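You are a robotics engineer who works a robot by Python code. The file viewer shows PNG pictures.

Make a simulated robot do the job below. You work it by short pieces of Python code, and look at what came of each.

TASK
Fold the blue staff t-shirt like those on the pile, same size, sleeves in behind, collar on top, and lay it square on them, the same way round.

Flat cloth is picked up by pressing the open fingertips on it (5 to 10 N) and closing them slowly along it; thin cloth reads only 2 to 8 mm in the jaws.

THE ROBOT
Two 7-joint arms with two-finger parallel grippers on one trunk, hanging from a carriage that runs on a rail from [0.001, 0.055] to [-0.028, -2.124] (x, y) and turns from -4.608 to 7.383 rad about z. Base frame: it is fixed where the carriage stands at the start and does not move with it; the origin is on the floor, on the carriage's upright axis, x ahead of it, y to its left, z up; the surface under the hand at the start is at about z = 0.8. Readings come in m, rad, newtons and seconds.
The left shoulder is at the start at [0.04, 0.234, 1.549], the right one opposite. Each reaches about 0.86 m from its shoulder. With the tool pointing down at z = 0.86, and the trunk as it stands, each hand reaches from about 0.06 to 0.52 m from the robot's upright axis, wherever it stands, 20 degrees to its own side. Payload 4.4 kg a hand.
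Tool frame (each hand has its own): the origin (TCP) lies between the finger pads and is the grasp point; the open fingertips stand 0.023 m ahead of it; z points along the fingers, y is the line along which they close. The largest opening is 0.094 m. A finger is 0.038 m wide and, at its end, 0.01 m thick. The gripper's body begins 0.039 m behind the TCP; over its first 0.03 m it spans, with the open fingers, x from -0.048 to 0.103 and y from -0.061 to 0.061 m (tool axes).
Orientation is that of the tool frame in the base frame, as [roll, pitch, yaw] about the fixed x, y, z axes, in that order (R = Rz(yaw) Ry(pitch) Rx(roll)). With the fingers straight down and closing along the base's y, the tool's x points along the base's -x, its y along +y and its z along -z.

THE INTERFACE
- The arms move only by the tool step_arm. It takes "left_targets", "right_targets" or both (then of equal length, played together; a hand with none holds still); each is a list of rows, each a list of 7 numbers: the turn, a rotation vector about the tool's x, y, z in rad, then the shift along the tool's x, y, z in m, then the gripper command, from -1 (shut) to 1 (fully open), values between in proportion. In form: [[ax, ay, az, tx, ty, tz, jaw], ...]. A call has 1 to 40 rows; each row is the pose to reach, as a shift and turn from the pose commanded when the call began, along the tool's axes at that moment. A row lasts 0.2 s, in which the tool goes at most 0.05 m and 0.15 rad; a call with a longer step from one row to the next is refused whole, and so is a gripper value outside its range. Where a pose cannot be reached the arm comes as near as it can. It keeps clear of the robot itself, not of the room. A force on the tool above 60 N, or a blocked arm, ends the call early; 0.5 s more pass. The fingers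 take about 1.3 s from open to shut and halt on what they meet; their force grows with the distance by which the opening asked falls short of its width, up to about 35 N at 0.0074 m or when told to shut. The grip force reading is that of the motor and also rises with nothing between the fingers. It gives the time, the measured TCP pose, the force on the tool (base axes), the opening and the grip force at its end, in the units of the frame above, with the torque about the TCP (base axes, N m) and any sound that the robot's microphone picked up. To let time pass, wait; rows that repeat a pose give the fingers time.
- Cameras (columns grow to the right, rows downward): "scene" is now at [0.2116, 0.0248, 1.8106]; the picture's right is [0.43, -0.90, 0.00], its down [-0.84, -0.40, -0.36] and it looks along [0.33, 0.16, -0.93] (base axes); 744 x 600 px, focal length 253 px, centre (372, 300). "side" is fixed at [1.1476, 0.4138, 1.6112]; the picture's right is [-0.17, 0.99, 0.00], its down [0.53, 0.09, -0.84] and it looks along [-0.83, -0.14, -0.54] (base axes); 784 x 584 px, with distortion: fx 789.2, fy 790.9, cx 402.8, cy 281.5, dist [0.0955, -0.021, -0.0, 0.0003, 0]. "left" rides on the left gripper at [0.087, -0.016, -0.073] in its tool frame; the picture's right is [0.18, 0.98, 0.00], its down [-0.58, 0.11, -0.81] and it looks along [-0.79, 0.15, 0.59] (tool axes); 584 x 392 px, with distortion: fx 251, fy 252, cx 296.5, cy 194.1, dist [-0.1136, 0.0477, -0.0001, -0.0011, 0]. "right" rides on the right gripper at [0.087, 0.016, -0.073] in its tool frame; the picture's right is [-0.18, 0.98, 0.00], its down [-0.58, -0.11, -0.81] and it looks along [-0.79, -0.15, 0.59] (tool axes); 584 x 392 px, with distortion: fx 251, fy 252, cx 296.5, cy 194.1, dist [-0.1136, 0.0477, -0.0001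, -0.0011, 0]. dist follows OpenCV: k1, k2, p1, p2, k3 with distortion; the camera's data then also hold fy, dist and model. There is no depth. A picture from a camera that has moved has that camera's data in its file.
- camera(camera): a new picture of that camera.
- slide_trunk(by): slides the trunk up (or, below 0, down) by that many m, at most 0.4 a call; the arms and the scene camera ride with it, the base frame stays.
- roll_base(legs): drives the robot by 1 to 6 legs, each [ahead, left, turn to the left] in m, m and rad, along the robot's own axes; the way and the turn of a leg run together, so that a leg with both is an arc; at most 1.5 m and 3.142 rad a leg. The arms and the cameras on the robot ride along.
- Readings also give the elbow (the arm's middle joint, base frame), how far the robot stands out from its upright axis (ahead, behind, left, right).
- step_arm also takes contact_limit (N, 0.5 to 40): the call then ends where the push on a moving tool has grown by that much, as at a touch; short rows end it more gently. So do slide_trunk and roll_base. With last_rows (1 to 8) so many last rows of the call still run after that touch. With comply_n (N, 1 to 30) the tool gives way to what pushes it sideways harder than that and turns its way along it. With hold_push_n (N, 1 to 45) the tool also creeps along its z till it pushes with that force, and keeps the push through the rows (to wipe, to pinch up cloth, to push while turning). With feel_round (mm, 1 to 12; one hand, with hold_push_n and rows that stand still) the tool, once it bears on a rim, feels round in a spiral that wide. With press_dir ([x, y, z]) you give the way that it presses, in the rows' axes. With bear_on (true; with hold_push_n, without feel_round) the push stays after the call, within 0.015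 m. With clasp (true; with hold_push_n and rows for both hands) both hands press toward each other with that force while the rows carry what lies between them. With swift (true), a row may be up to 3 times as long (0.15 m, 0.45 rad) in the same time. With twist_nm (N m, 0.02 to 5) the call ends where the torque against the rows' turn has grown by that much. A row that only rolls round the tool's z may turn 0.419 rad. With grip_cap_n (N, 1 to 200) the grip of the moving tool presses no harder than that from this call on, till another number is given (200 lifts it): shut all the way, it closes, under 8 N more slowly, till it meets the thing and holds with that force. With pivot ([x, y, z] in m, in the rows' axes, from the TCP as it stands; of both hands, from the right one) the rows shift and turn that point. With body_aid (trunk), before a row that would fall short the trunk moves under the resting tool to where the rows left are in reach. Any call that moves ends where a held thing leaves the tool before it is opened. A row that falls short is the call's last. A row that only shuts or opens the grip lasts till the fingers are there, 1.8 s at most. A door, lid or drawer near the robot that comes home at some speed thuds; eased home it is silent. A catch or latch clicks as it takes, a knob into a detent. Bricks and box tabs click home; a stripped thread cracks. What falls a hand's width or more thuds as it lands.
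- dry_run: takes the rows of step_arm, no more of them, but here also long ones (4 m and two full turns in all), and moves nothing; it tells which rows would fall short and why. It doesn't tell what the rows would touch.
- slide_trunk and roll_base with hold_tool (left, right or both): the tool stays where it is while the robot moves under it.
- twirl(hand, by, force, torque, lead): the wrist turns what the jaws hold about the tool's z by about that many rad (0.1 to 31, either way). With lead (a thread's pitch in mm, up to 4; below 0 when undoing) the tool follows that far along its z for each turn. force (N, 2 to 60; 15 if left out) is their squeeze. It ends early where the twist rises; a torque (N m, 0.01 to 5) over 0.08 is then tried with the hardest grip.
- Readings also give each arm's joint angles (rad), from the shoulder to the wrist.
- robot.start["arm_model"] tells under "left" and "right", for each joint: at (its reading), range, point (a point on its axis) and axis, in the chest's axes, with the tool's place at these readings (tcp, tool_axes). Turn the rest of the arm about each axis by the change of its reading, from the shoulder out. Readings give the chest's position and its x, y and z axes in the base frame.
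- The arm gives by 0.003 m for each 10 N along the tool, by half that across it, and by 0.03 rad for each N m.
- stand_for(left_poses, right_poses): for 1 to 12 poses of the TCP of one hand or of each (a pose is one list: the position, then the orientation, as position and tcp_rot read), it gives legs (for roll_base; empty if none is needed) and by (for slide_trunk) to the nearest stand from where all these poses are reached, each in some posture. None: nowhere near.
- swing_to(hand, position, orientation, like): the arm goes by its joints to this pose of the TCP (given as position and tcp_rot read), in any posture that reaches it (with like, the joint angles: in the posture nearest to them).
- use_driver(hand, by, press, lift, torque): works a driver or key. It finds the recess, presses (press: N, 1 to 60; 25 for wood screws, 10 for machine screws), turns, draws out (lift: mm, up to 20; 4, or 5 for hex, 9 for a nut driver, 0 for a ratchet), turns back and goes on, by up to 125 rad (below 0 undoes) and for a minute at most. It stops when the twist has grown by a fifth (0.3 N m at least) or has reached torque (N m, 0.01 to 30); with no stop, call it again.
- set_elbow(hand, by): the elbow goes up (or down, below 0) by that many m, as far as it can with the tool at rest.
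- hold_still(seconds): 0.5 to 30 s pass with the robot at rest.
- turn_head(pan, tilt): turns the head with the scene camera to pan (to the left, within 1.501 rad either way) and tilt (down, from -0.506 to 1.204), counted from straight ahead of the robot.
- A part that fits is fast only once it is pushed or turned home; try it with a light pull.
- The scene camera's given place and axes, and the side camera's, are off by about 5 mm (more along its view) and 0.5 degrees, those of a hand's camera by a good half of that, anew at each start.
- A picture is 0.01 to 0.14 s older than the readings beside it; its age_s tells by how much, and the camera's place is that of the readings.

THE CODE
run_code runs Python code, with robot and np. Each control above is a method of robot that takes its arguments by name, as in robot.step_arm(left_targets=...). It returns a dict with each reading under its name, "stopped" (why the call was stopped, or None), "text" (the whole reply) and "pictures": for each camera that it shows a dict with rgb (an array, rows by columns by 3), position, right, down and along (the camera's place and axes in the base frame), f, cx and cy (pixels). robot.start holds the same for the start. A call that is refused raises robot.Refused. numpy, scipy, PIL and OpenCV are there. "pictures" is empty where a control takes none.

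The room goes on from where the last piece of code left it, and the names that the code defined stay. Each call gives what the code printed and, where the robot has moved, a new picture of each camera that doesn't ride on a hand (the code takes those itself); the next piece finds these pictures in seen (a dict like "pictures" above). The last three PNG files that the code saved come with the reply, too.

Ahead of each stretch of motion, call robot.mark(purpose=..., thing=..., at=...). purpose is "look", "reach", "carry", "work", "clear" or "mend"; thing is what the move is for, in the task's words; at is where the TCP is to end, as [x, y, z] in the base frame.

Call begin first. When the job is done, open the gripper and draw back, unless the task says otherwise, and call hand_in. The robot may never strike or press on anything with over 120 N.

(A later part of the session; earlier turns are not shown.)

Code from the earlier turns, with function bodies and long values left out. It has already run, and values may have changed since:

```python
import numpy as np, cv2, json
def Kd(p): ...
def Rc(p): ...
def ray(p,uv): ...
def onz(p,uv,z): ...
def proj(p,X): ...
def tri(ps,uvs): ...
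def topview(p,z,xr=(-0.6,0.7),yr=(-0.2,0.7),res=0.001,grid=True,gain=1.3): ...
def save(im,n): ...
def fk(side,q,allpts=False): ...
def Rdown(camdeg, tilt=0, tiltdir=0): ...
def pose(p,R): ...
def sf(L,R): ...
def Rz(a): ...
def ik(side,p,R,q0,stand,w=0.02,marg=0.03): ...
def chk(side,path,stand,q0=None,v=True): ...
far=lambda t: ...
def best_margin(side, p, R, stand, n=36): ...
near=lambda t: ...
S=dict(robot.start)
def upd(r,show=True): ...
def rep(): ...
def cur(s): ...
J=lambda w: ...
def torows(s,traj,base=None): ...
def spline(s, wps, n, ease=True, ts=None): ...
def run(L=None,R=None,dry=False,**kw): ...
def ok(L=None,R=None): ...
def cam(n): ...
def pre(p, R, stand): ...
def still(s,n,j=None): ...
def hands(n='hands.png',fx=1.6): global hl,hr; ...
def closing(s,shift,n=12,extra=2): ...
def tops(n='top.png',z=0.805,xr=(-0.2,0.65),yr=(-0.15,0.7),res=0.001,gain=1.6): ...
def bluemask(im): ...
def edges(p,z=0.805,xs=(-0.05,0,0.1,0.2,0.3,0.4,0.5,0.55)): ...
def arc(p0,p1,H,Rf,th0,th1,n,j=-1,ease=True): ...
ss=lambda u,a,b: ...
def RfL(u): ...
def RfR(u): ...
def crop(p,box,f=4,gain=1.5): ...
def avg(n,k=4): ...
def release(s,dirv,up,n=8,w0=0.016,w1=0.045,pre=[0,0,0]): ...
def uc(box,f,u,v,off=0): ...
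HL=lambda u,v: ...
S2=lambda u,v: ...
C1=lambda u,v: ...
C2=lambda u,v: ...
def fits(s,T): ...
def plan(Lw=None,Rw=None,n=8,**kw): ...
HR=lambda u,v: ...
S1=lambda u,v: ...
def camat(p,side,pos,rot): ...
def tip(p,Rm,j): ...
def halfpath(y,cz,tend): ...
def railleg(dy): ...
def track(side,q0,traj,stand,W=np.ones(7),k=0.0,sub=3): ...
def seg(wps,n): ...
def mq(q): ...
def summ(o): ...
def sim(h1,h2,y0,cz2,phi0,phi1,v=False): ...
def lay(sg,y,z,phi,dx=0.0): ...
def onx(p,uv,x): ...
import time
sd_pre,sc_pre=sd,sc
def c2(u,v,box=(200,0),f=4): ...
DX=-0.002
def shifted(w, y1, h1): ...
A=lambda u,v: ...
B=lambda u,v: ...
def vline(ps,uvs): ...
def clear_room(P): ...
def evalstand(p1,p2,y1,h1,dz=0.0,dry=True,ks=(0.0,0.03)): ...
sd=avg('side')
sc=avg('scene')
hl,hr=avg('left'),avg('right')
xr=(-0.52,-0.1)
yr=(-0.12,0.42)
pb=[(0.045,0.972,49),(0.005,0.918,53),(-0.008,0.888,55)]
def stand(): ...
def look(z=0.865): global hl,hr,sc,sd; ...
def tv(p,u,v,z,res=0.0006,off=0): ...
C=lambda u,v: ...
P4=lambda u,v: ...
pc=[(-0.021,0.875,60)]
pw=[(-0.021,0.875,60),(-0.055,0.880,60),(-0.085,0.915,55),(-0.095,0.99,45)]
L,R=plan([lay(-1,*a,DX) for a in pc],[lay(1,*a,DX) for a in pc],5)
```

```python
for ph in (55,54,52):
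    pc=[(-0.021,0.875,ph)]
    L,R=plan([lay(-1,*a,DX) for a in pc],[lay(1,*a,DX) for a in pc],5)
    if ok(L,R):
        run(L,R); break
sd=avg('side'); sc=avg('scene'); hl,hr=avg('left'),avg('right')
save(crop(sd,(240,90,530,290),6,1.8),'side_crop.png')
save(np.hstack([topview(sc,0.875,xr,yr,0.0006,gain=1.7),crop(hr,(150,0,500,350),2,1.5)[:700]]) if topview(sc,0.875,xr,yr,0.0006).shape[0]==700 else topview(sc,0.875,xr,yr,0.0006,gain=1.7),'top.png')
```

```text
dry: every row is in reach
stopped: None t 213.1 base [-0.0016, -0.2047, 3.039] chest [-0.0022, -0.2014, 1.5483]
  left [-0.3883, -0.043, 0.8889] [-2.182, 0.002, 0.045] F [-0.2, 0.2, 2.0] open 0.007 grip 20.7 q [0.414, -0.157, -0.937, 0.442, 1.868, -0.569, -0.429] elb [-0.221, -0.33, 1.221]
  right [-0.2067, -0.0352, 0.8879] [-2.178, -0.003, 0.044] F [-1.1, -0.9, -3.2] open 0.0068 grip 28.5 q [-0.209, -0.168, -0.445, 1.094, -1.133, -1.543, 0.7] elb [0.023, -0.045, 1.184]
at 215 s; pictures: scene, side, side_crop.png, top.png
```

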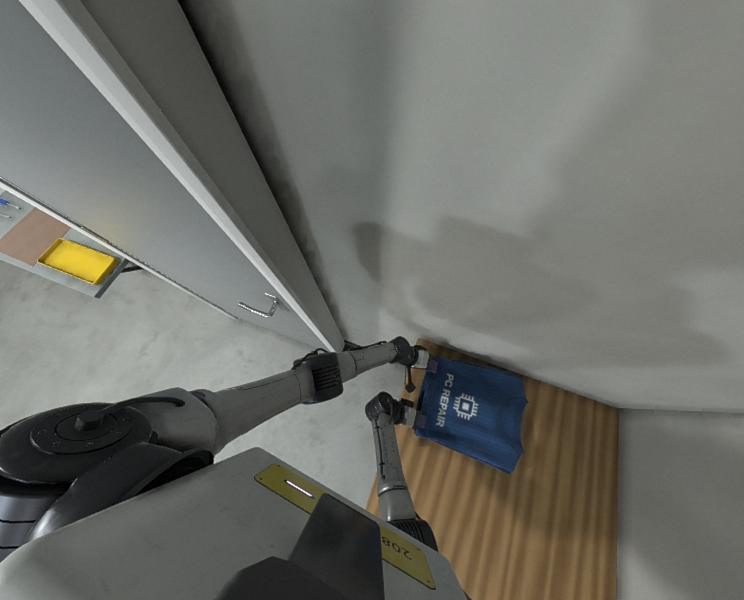

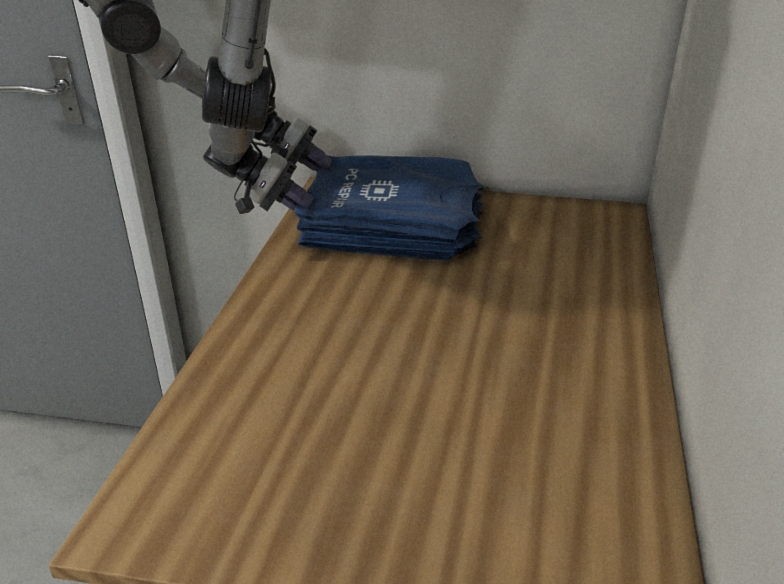

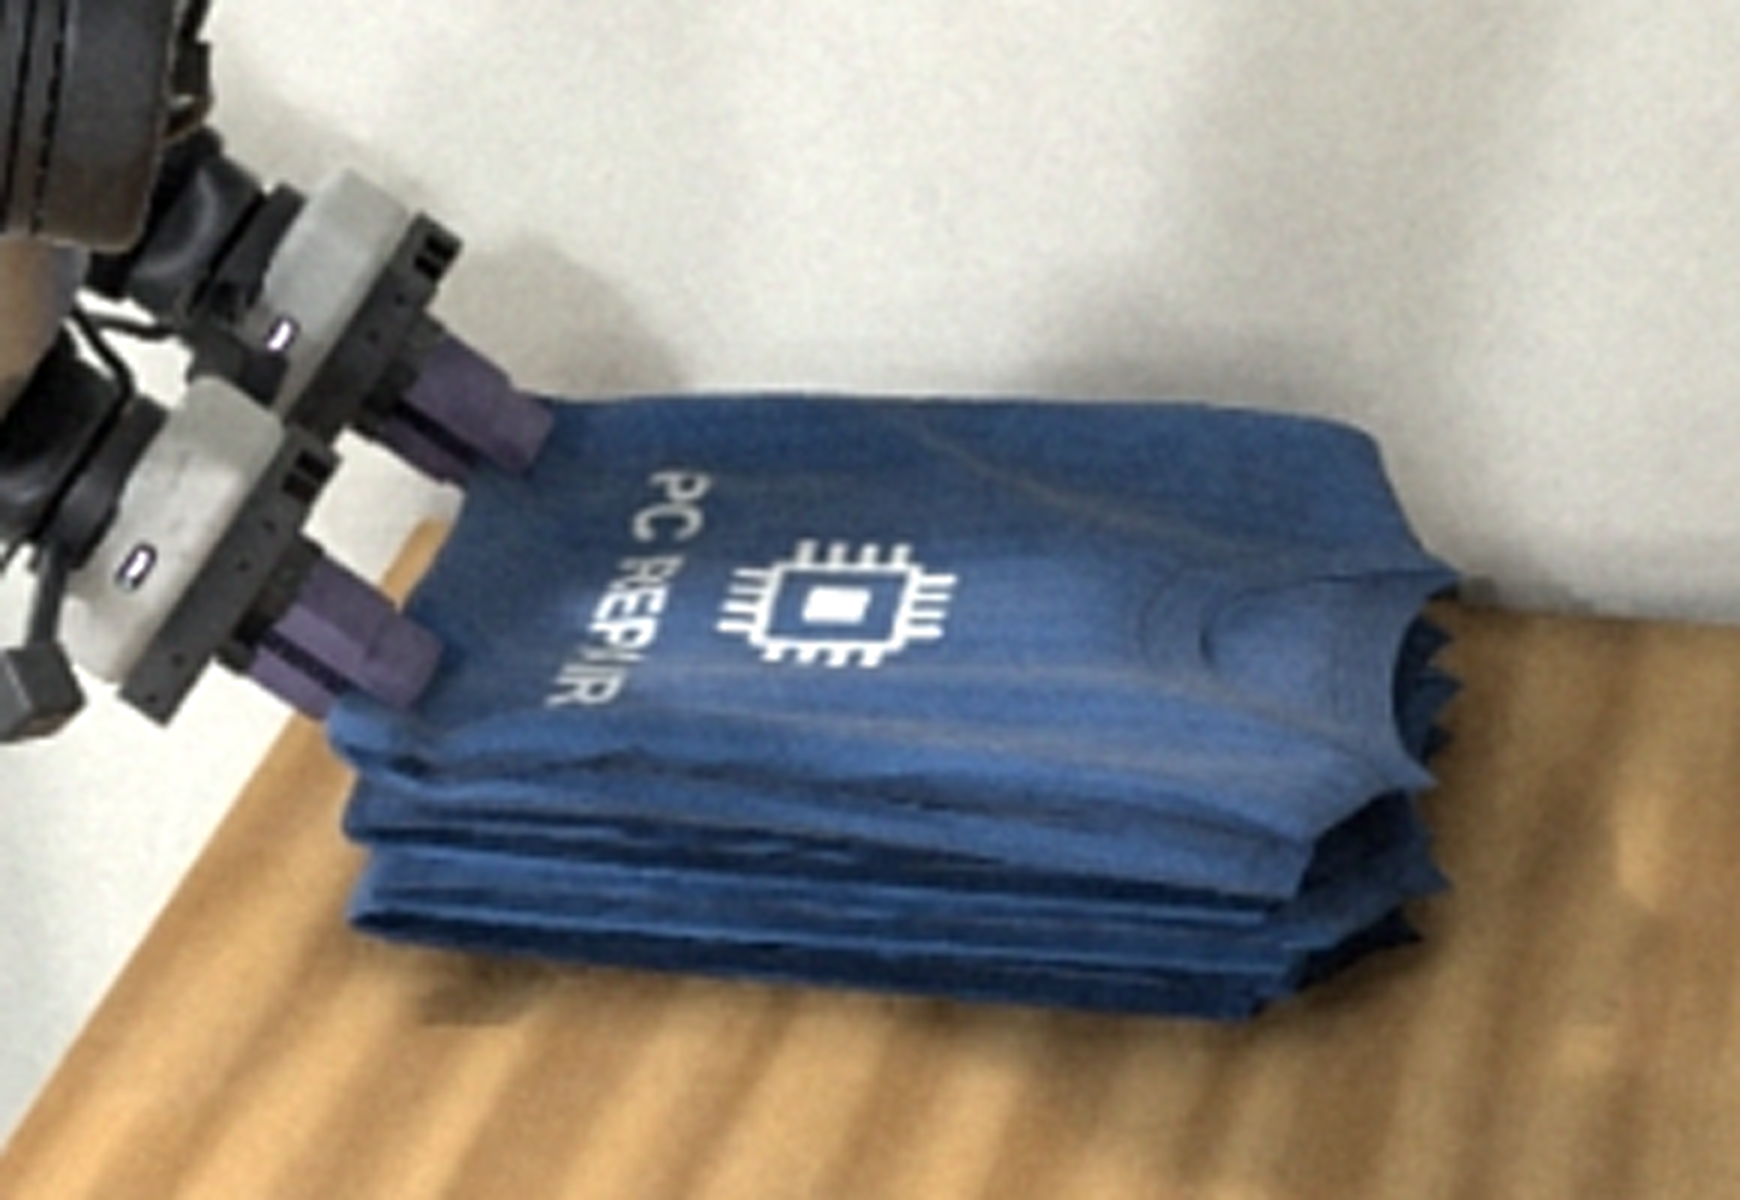

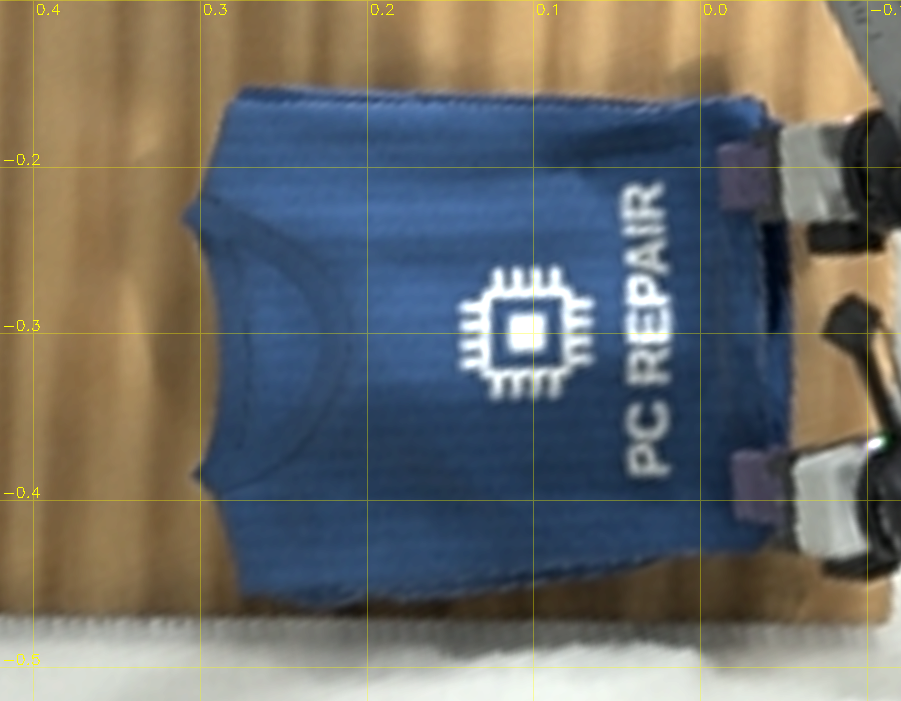

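```python
def layj(sg,y,z,ph,w,dx=DX):
    p,Rm,_=lay(sg,y,z,ph,dx); return (p,Rm,J(w))
TT={}
for s,sg in (('left',-1),('right',1)):
    p,Rm=cur(s)
    T=[(p,Rm,J(0.015)),(p,Rm,J(0.015))]
    T+=[layj(sg,-0.027,0.877,55,0.016),layj(sg,-0.037,0.880,55,0.017),layj(sg,-0.049,0.885,55,0.020),layj(sg,-0.060,0.895,54,0.026),layj(sg,-0.068,0.912,51,0.034),layj(sg,-0.071,0.935,46,0.043),layj(sg,-0.070,0.958,41,0.05),layj(sg,-0.068,0.975,37,0.055),layj(sg,-0.067,0.982,35,0.058)]
    TT[s]=T
    o=track(s,S[s+'_joint angles'],T,stand()); print(s,summ(o),o[-1][0].round(2),o[-1][2].round(3),'clr %.3f'%clear_room([e for *_,e in o]),fits(s,T))
    if s=='left': clr=clear_room([e for *_,e in o])
if ok(TT['left'],TT['right']) and clr>0.095:
    robot.mark(purpose='clear',thing='folded blue staff t-shirt on the pile',at=[-0.30,-0.08,1.0])
    run(TT['left'],TT['right'])
    time.sleep(0.5); look(0.878)
```

```text
left err 0.000 marg 0.24(j2) elbx -0.28 elby -0.33 [ 0.58  0.24 -1.4   1.38  0.84 -0.73  1.22] [-0.279 -0.468  1.24 ] clr 0.093 True
right err 0.000 marg 0.18(j2) elbx 0.02 elby -0.04 [-0.43 -0.19 -0.46  1.75 -0.94 -1.61  0.29] [ 0.1   -0.061  1.205] clr 0.515 True
dry: every row is in reach
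at 219 s; pictures: scene, side
```

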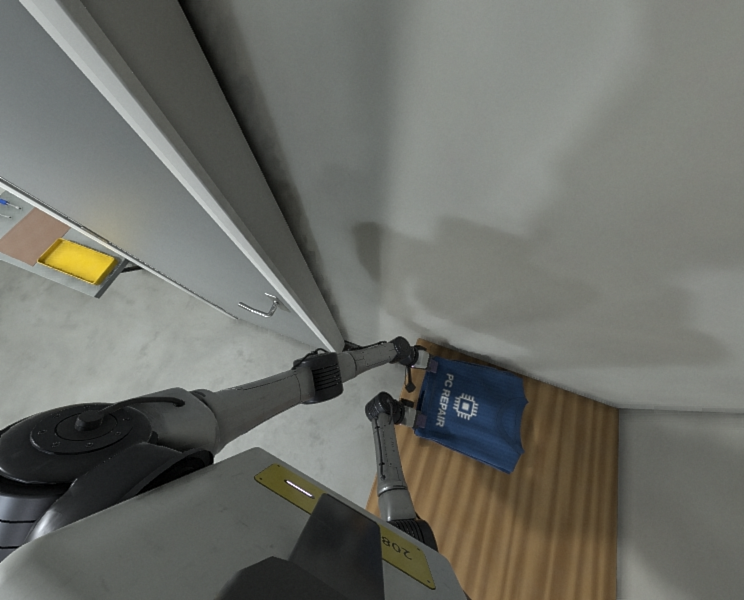

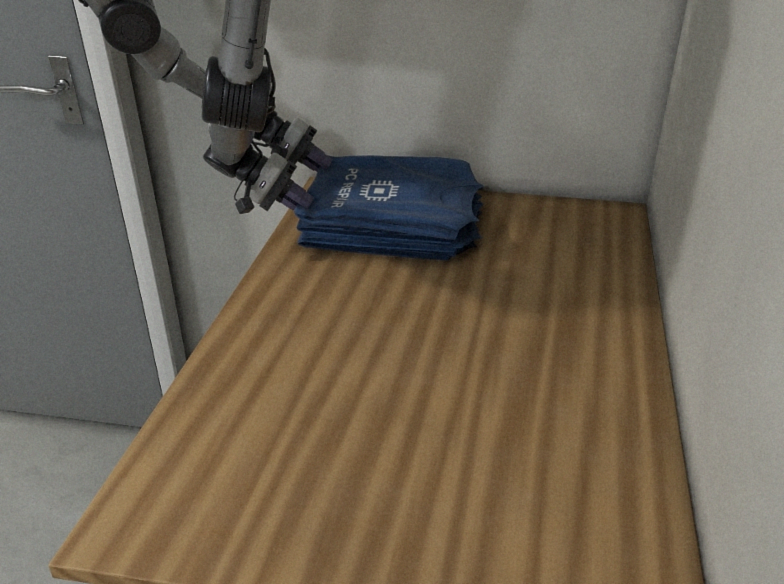

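```python
TT={}
for s,sg in (('left',-1),('right',1)):
    p,Rm=cur(s); e=1.0 if s=='left' else 0.8
    T=[(p,Rm,J(0.015)),(p,Rm,J(0.015))]
    T+=[layj(sg,-0.027,0.877,55,0.016),layj(sg,-0.037,0.880,55,0.017),layj(sg,-0.049,0.885,55,0.020),layj(sg,-0.058,0.895,53,0.026),layj(sg,-0.062,0.912,48,0.034,0.002*e),layj(sg,-0.060,0.932,42,0.043,0.008*e),layj(sg,-0.053,0.952,36,0.05,0.016*e),layj(sg,-0.045,0.966,31,0.055,0.023*e),layj(sg,-0.041,0.972,28,0.058,0.026*e)]
    TT[s]=T
    o=track(s,S[s+'_joint angles'],T,stand()); print(s,summ(o),o[-1][0].round(2),o[-1][2].round(3),'clr %.3f'%clear_room([e for *_,e in o]),fits(s,T))
    if s=='left': clr=clear_room([e for *_,e in o])
if ok(TT['left'],TT['right']) and clr>0.10:
    robot.mark(purpose='clear',thing='folded blue staff t-shirt on the pile',at=[-0.27,-0.05,0.99])
    run(TT['left'],TT['right'])
    time.sleep(0.5); look(0.878)
```

```text
left err 0.000 marg 0.24(j2) elbx -0.27 elby -0.33 [ 0.56  0.14 -1.42  1.35  0.7  -0.87  1.34] [-0.272 -0.432  1.233] clr 0.106 True
right err 0.000 marg 0.19(j2) elbx 0.02 elby -0.04 [-0.5  -0.12 -0.4   1.86 -0.77 -1.54  0.24] [ 0.127 -0.038  1.21 ] clr 0.515 True
dry: every row is in reach
stopped: None t 225.7 base [-0.0016, -0.2047, 3.039] chest [-0.0022, -0.2017, 1.5486]
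  left [-0.361, -0.0568, 0.9916] [-2.651, -0.005, 0.04] F [-0.9, -1.3, 0.5] open 0.0575 grip 0.1 q [0.525, 0.138, -1.361, 1.344, 0.695, -0.89, 1.286] elb [-0.261, -0.431, 1.227]
  right [-0.1822, -0.048, 0.9924] [-2.656, -0.004, 0.044] F [-0.8, -0.7, -1.9] open 0.0577 grip 0.0 q [-0.452, -0.024, -0.496, 1.857, -0.688, -1.627, 0.33] elb [0.118, -0.003, 1.2]
at 226 s; pictures: scene, side, side_crop.png, top.png, hands.png
```

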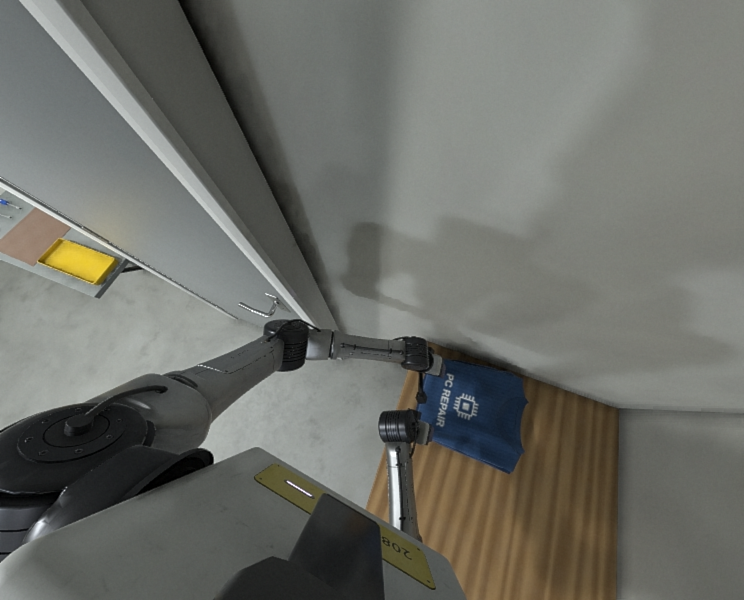

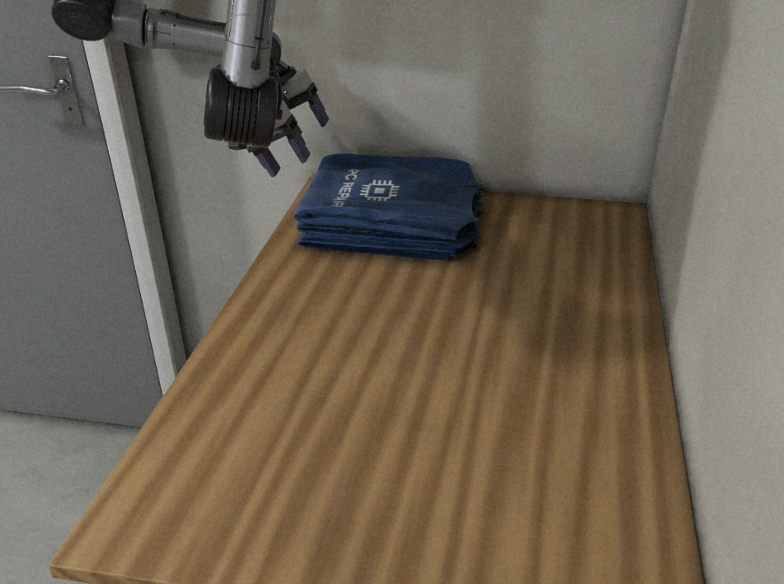

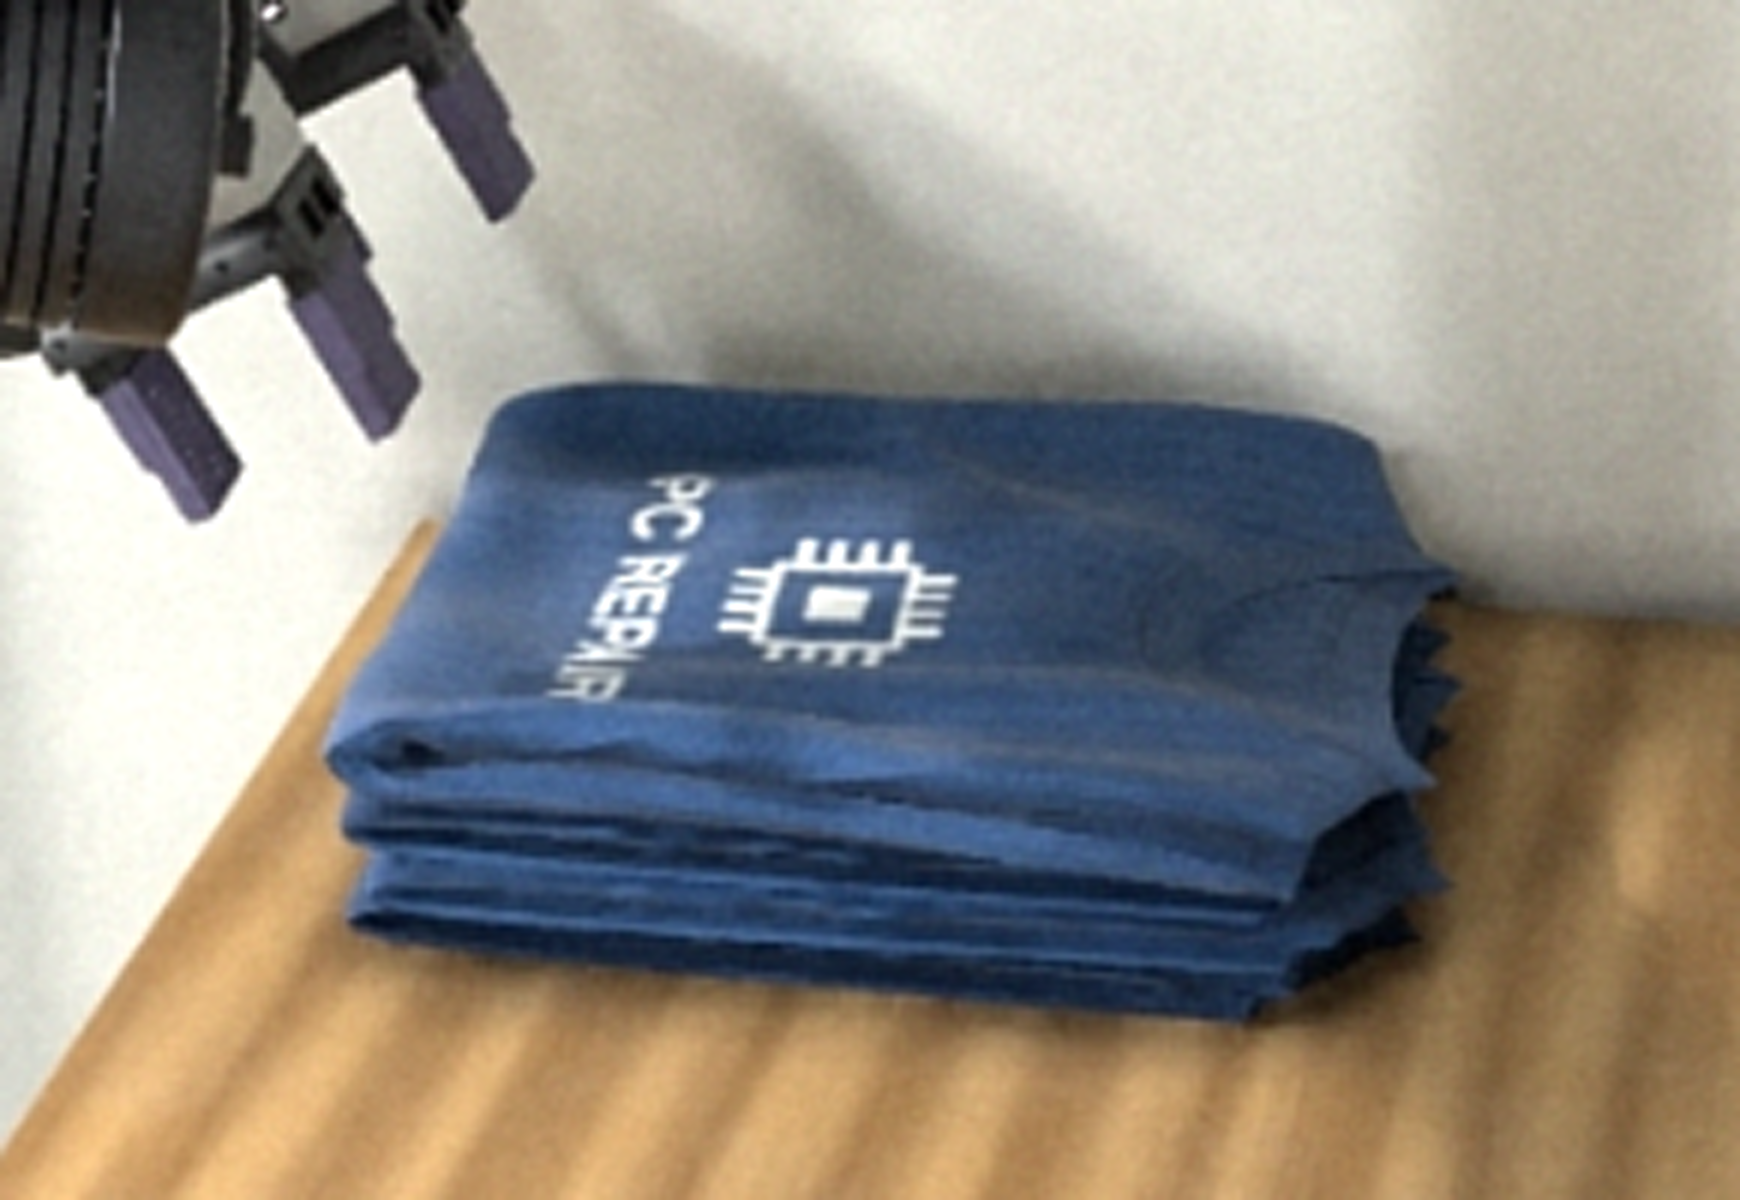

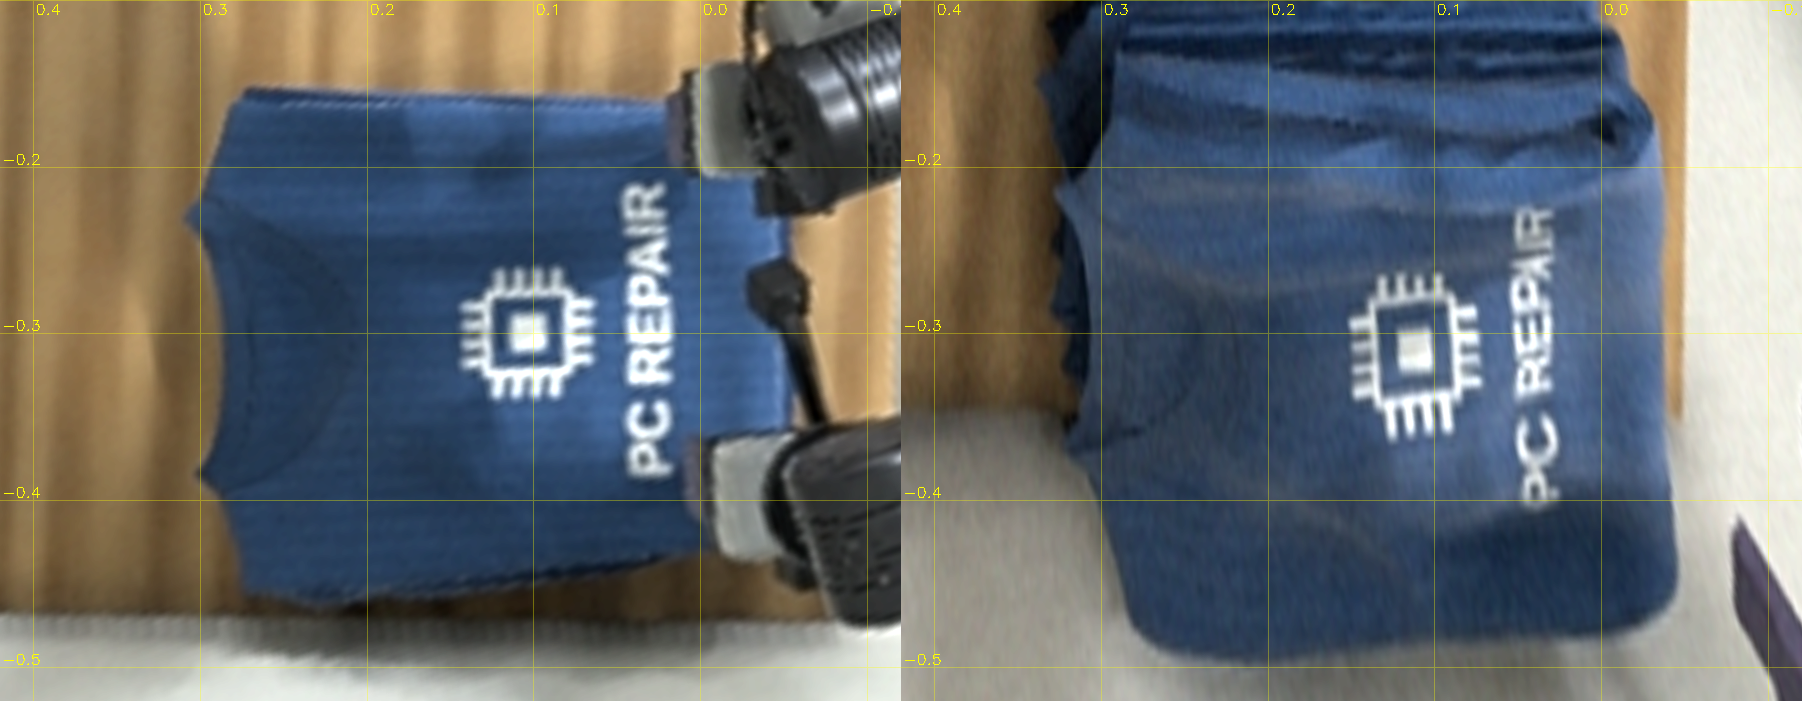

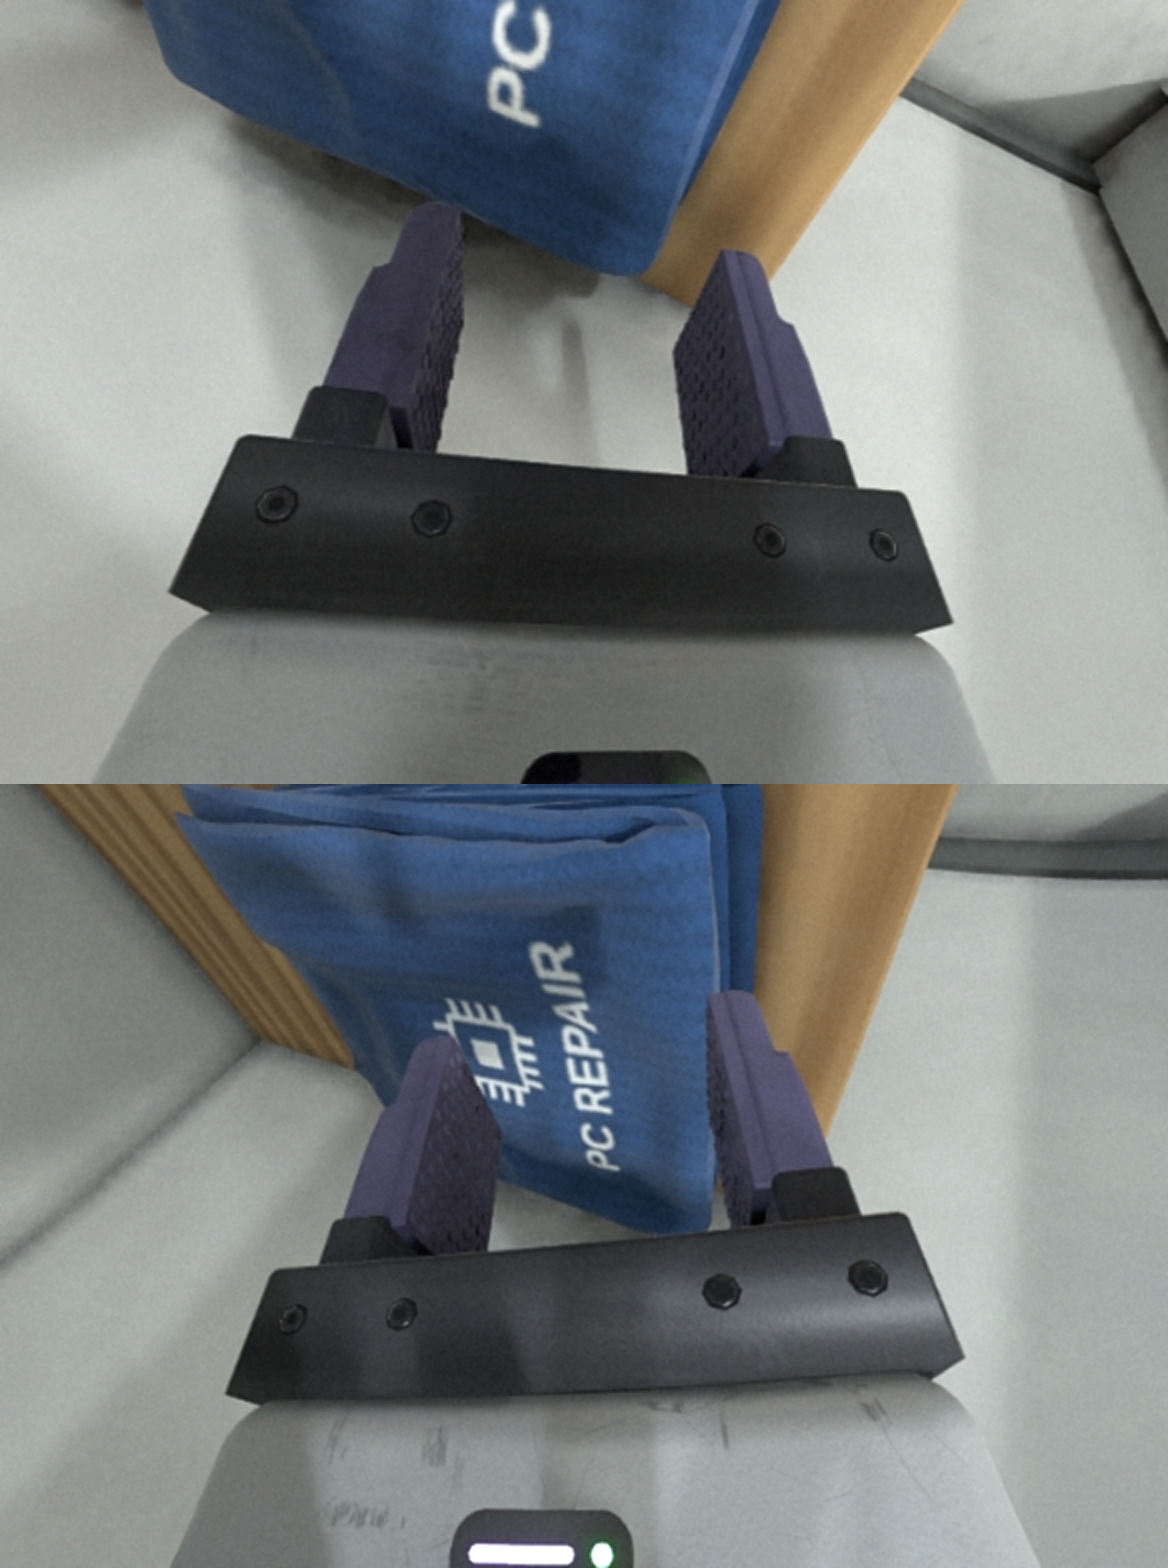

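```python
def outline(p,z):
    res=0.0005; im=topview(p,z,xr,yr,res,grid=False,gain=1).astype(float)
    m=cv2.GaussianBlur(im[...,2]-im[...,0],(0,0),2)>5
    return m,res
def widths(p,z,ys):
    m,res=outline(p,z); out=[]
    for y in ys:
        c=m[:,int(round((yr[1]-y)/res))]; i=np.where(c)[0]
        a,b=xr[1]-i[0]*res,xr[1]-i[-1]*res; out.append((y,a,b))
        print('  y %.2f near %.4f far %.4f w %.4f mid %.4f'%(y,a,b,a-b,(a+b)/2))
    for x in (-0.19,-0.23,-0.26,-0.30,-0.34,-0.385,-0.42):
        c=m[int(round((xr[1]-x)/res))]; i=np.where(c)[0]; print('  x %.3f y %.4f..%.4f'%(x,yr[1]-i[-1]*res,yr[1]-i[0]*res))
    return np.array(out)
ys=(0.03,0.07,0.11,0.15,0.19,0.23,0.26)
sc8=avg('scene',8)
print('pile'); a=widths(sc_pre,0.852,ys)
print('ours'); b_=widths(sc8,0.872,ys)
for q in (a,b_): print('angle',np.degrees(np.arctan(-np.polyfit(q[:,0],(q[:,1]+q[:,2])/2,1)[0])).round(2),'mean w',(q[:,1]-q[:,2]).mean().round(4),'mean mid',((q[:,1]+q[:,2])/2).mean().round(4))
A_=topview(sc_pre,0.852,xr,yr,0.0005,grid=False,gain=1.8); B_=topview(sc8,0.872,xr,yr,0.0005,grid=False,gain=1.8)
m,_=outline(sc_pre,0.852); m[:,:int((yr[1]-0.318)/0.0005)]=0
cs,_=cv2.findContours(m.astype(np.uint8),cv2.RETR_EXTERNAL,cv2.CHAIN_APPROX_NONE)
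cv2.drawContours(B_,[max(cs,key=cv2.contourArea)],-1,(255,255,0),1)
save(B_,'overlay.png')
sd8=avg('side',8); save(crop(sd8,(285,140,495,270),9,2.3),'side_zoom.png')
```

```text
pile
  y 0.03 near -0.1600 far -0.4305 w 0.2705 mid -0.2953
  y 0.07 near -0.1620 far -0.4325 w 0.2705 mid -0.2973
  y 0.11 near -0.1635 far -0.4345 w 0.2710 mid -0.2990
  y 0.15 near -0.1630 far -0.4395 w 0.2765 mid -0.3013
  y 0.19 near -0.1640 far -0.4415 w 0.2775 mid -0.3028
  y 0.23 near -0.1655 far -0.4445 w 0.2790 mid -0.3050
  y 0.26 near -0.1665 far -0.4440 w 0.2775 mid -0.3053
  x -0.190 y -0.0405..0.3520
  x -0.230 y -0.0425..0.3555
  x -0.260 y -0.0435..0.3795
  x -0.300 y -0.0450..0.4200
  x -0.340 y -0.0450..0.4200
  x -0.385 y -0.0445..0.4200
  x -0.420 y -0.0395..0.4200
ours
  y 0.03 near -0.1605 far -0.4375 w 0.2770 mid -0.2990
  y 0.07 near -0.1575 far -0.4460 w 0.2885 mid -0.3018
  y 0.11 near -0.1575 far -0.4515 w 0.2940 mid -0.3045
  y 0.15 near -0.1560 far -0.4580 w 0.3020 mid -0.3070
  y 0.19 near -0.1550 far -0.4585 w 0.3035 mid -0.3068
  y 0.23 near -0.1540 far -0.4645 w 0.3105 mid -0.3093
  y 0.26 near -0.1540 far -0.4580 w 0.3040 mid -0.3060
  x -0.190 y 0.0125..0.2920
  x -0.230 y -0.0525..0.3105
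  x -0.260 y -0.0470..0.2955
  x -0.300 y -0.0530..0.2890
  x -0.340 y -0.0570..0.2890
  x -0.385 y 0.0000..0.3015
  x -0.420 y -0.0045..0.2835
angle 2.6 mean w 0.2746 mean mid -0.3008
angle 2.05 mean w 0.2971 mean mid -0.3049
at 226 s; pictures: overlay.png, side_zoom.png
```

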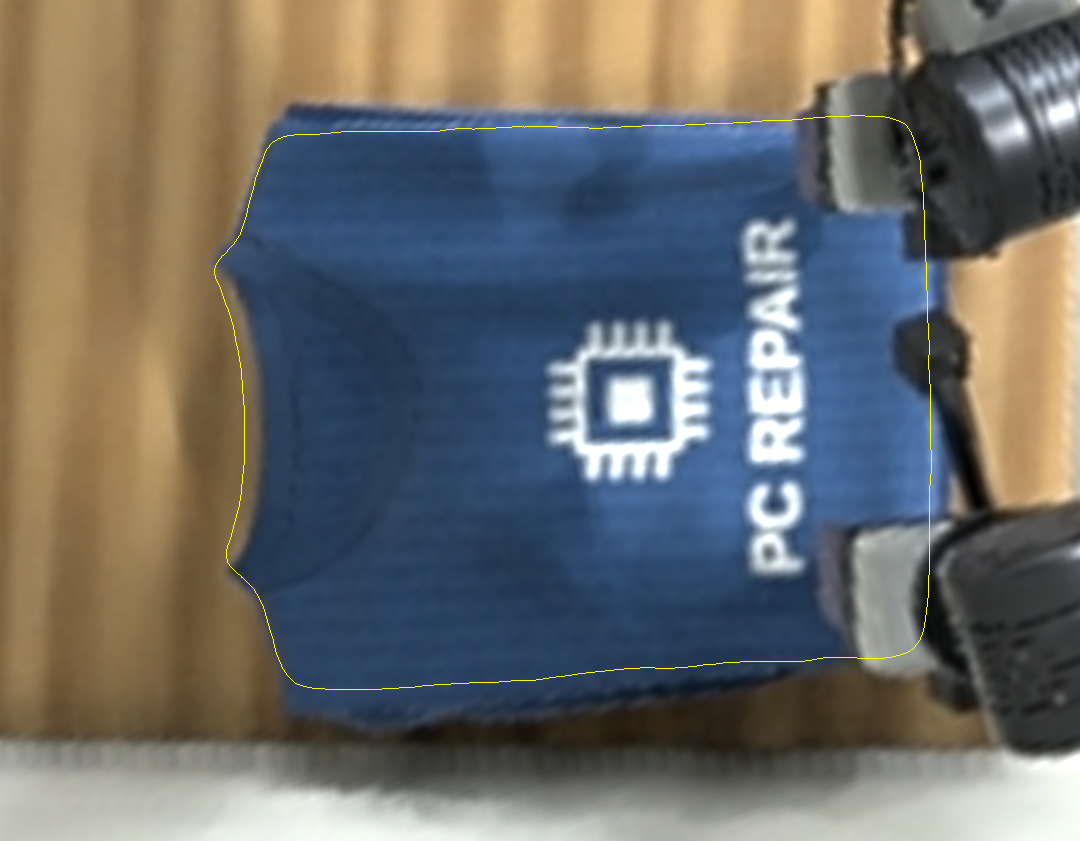

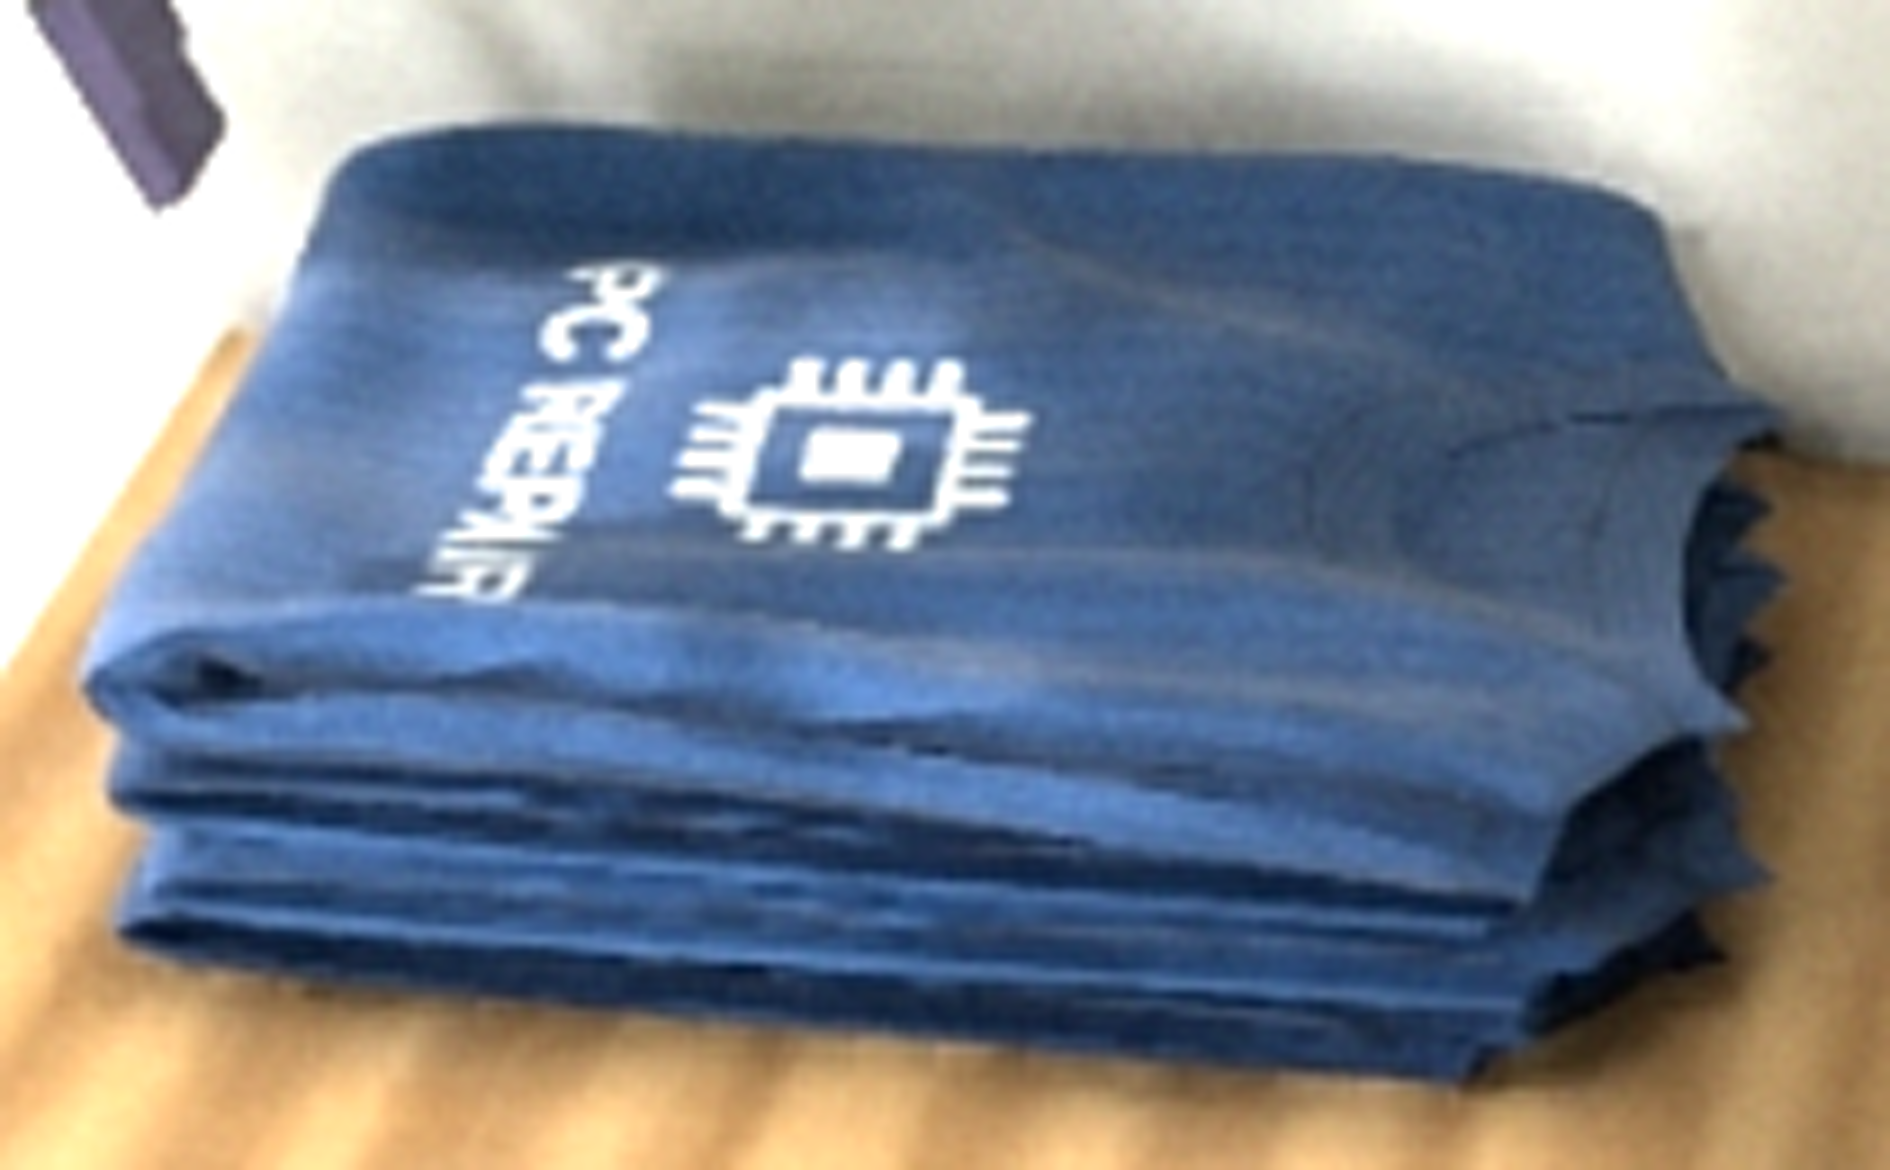

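```python
sc16=avg('scene',16); hr8=avg('right',8); hl8=avg('left',8)
print(sc16['position'],hr8['position'],hl8['position'])
def gam(im,g=0.6,k=1.25): return np.clip(255*k*(im/255.0)**g-40,0,255).astype(np.uint8)
a=cv2.resize(sc16['rgb'][345:400,435:540],None,fx=17,fy=17,interpolation=cv2.INTER_LANCZOS4)
b=cv2.resize(sc16['rgb'][430:485,435:540],None,fx=17,fy=17,interpolation=cv2.INTER_LANCZOS4)
save(np.vstack([gam(a,0.5,1.5),gam(b,0.6,1.4)]),'edges.png')
save(np.vstack([gam(cv2.resize(hr8['rgb'][0:110,70:390],None,fx=5,fy=5,interpolation=cv2.INTER_LANCZOS4)),gam(cv2.resize(hl8['rgb'][0:160,50:370],None,fx=5,fy=5,interpolation=cv2.INTER_LANCZOS4))]),'hands.png')
```

```text
[-0.2151 -0.2042  1.8106] [-0.0936 -0.0921  1.0482] [-0.2729 -0.0734  1.0646]
at 226 s; pictures: edges.png, hands.png
```

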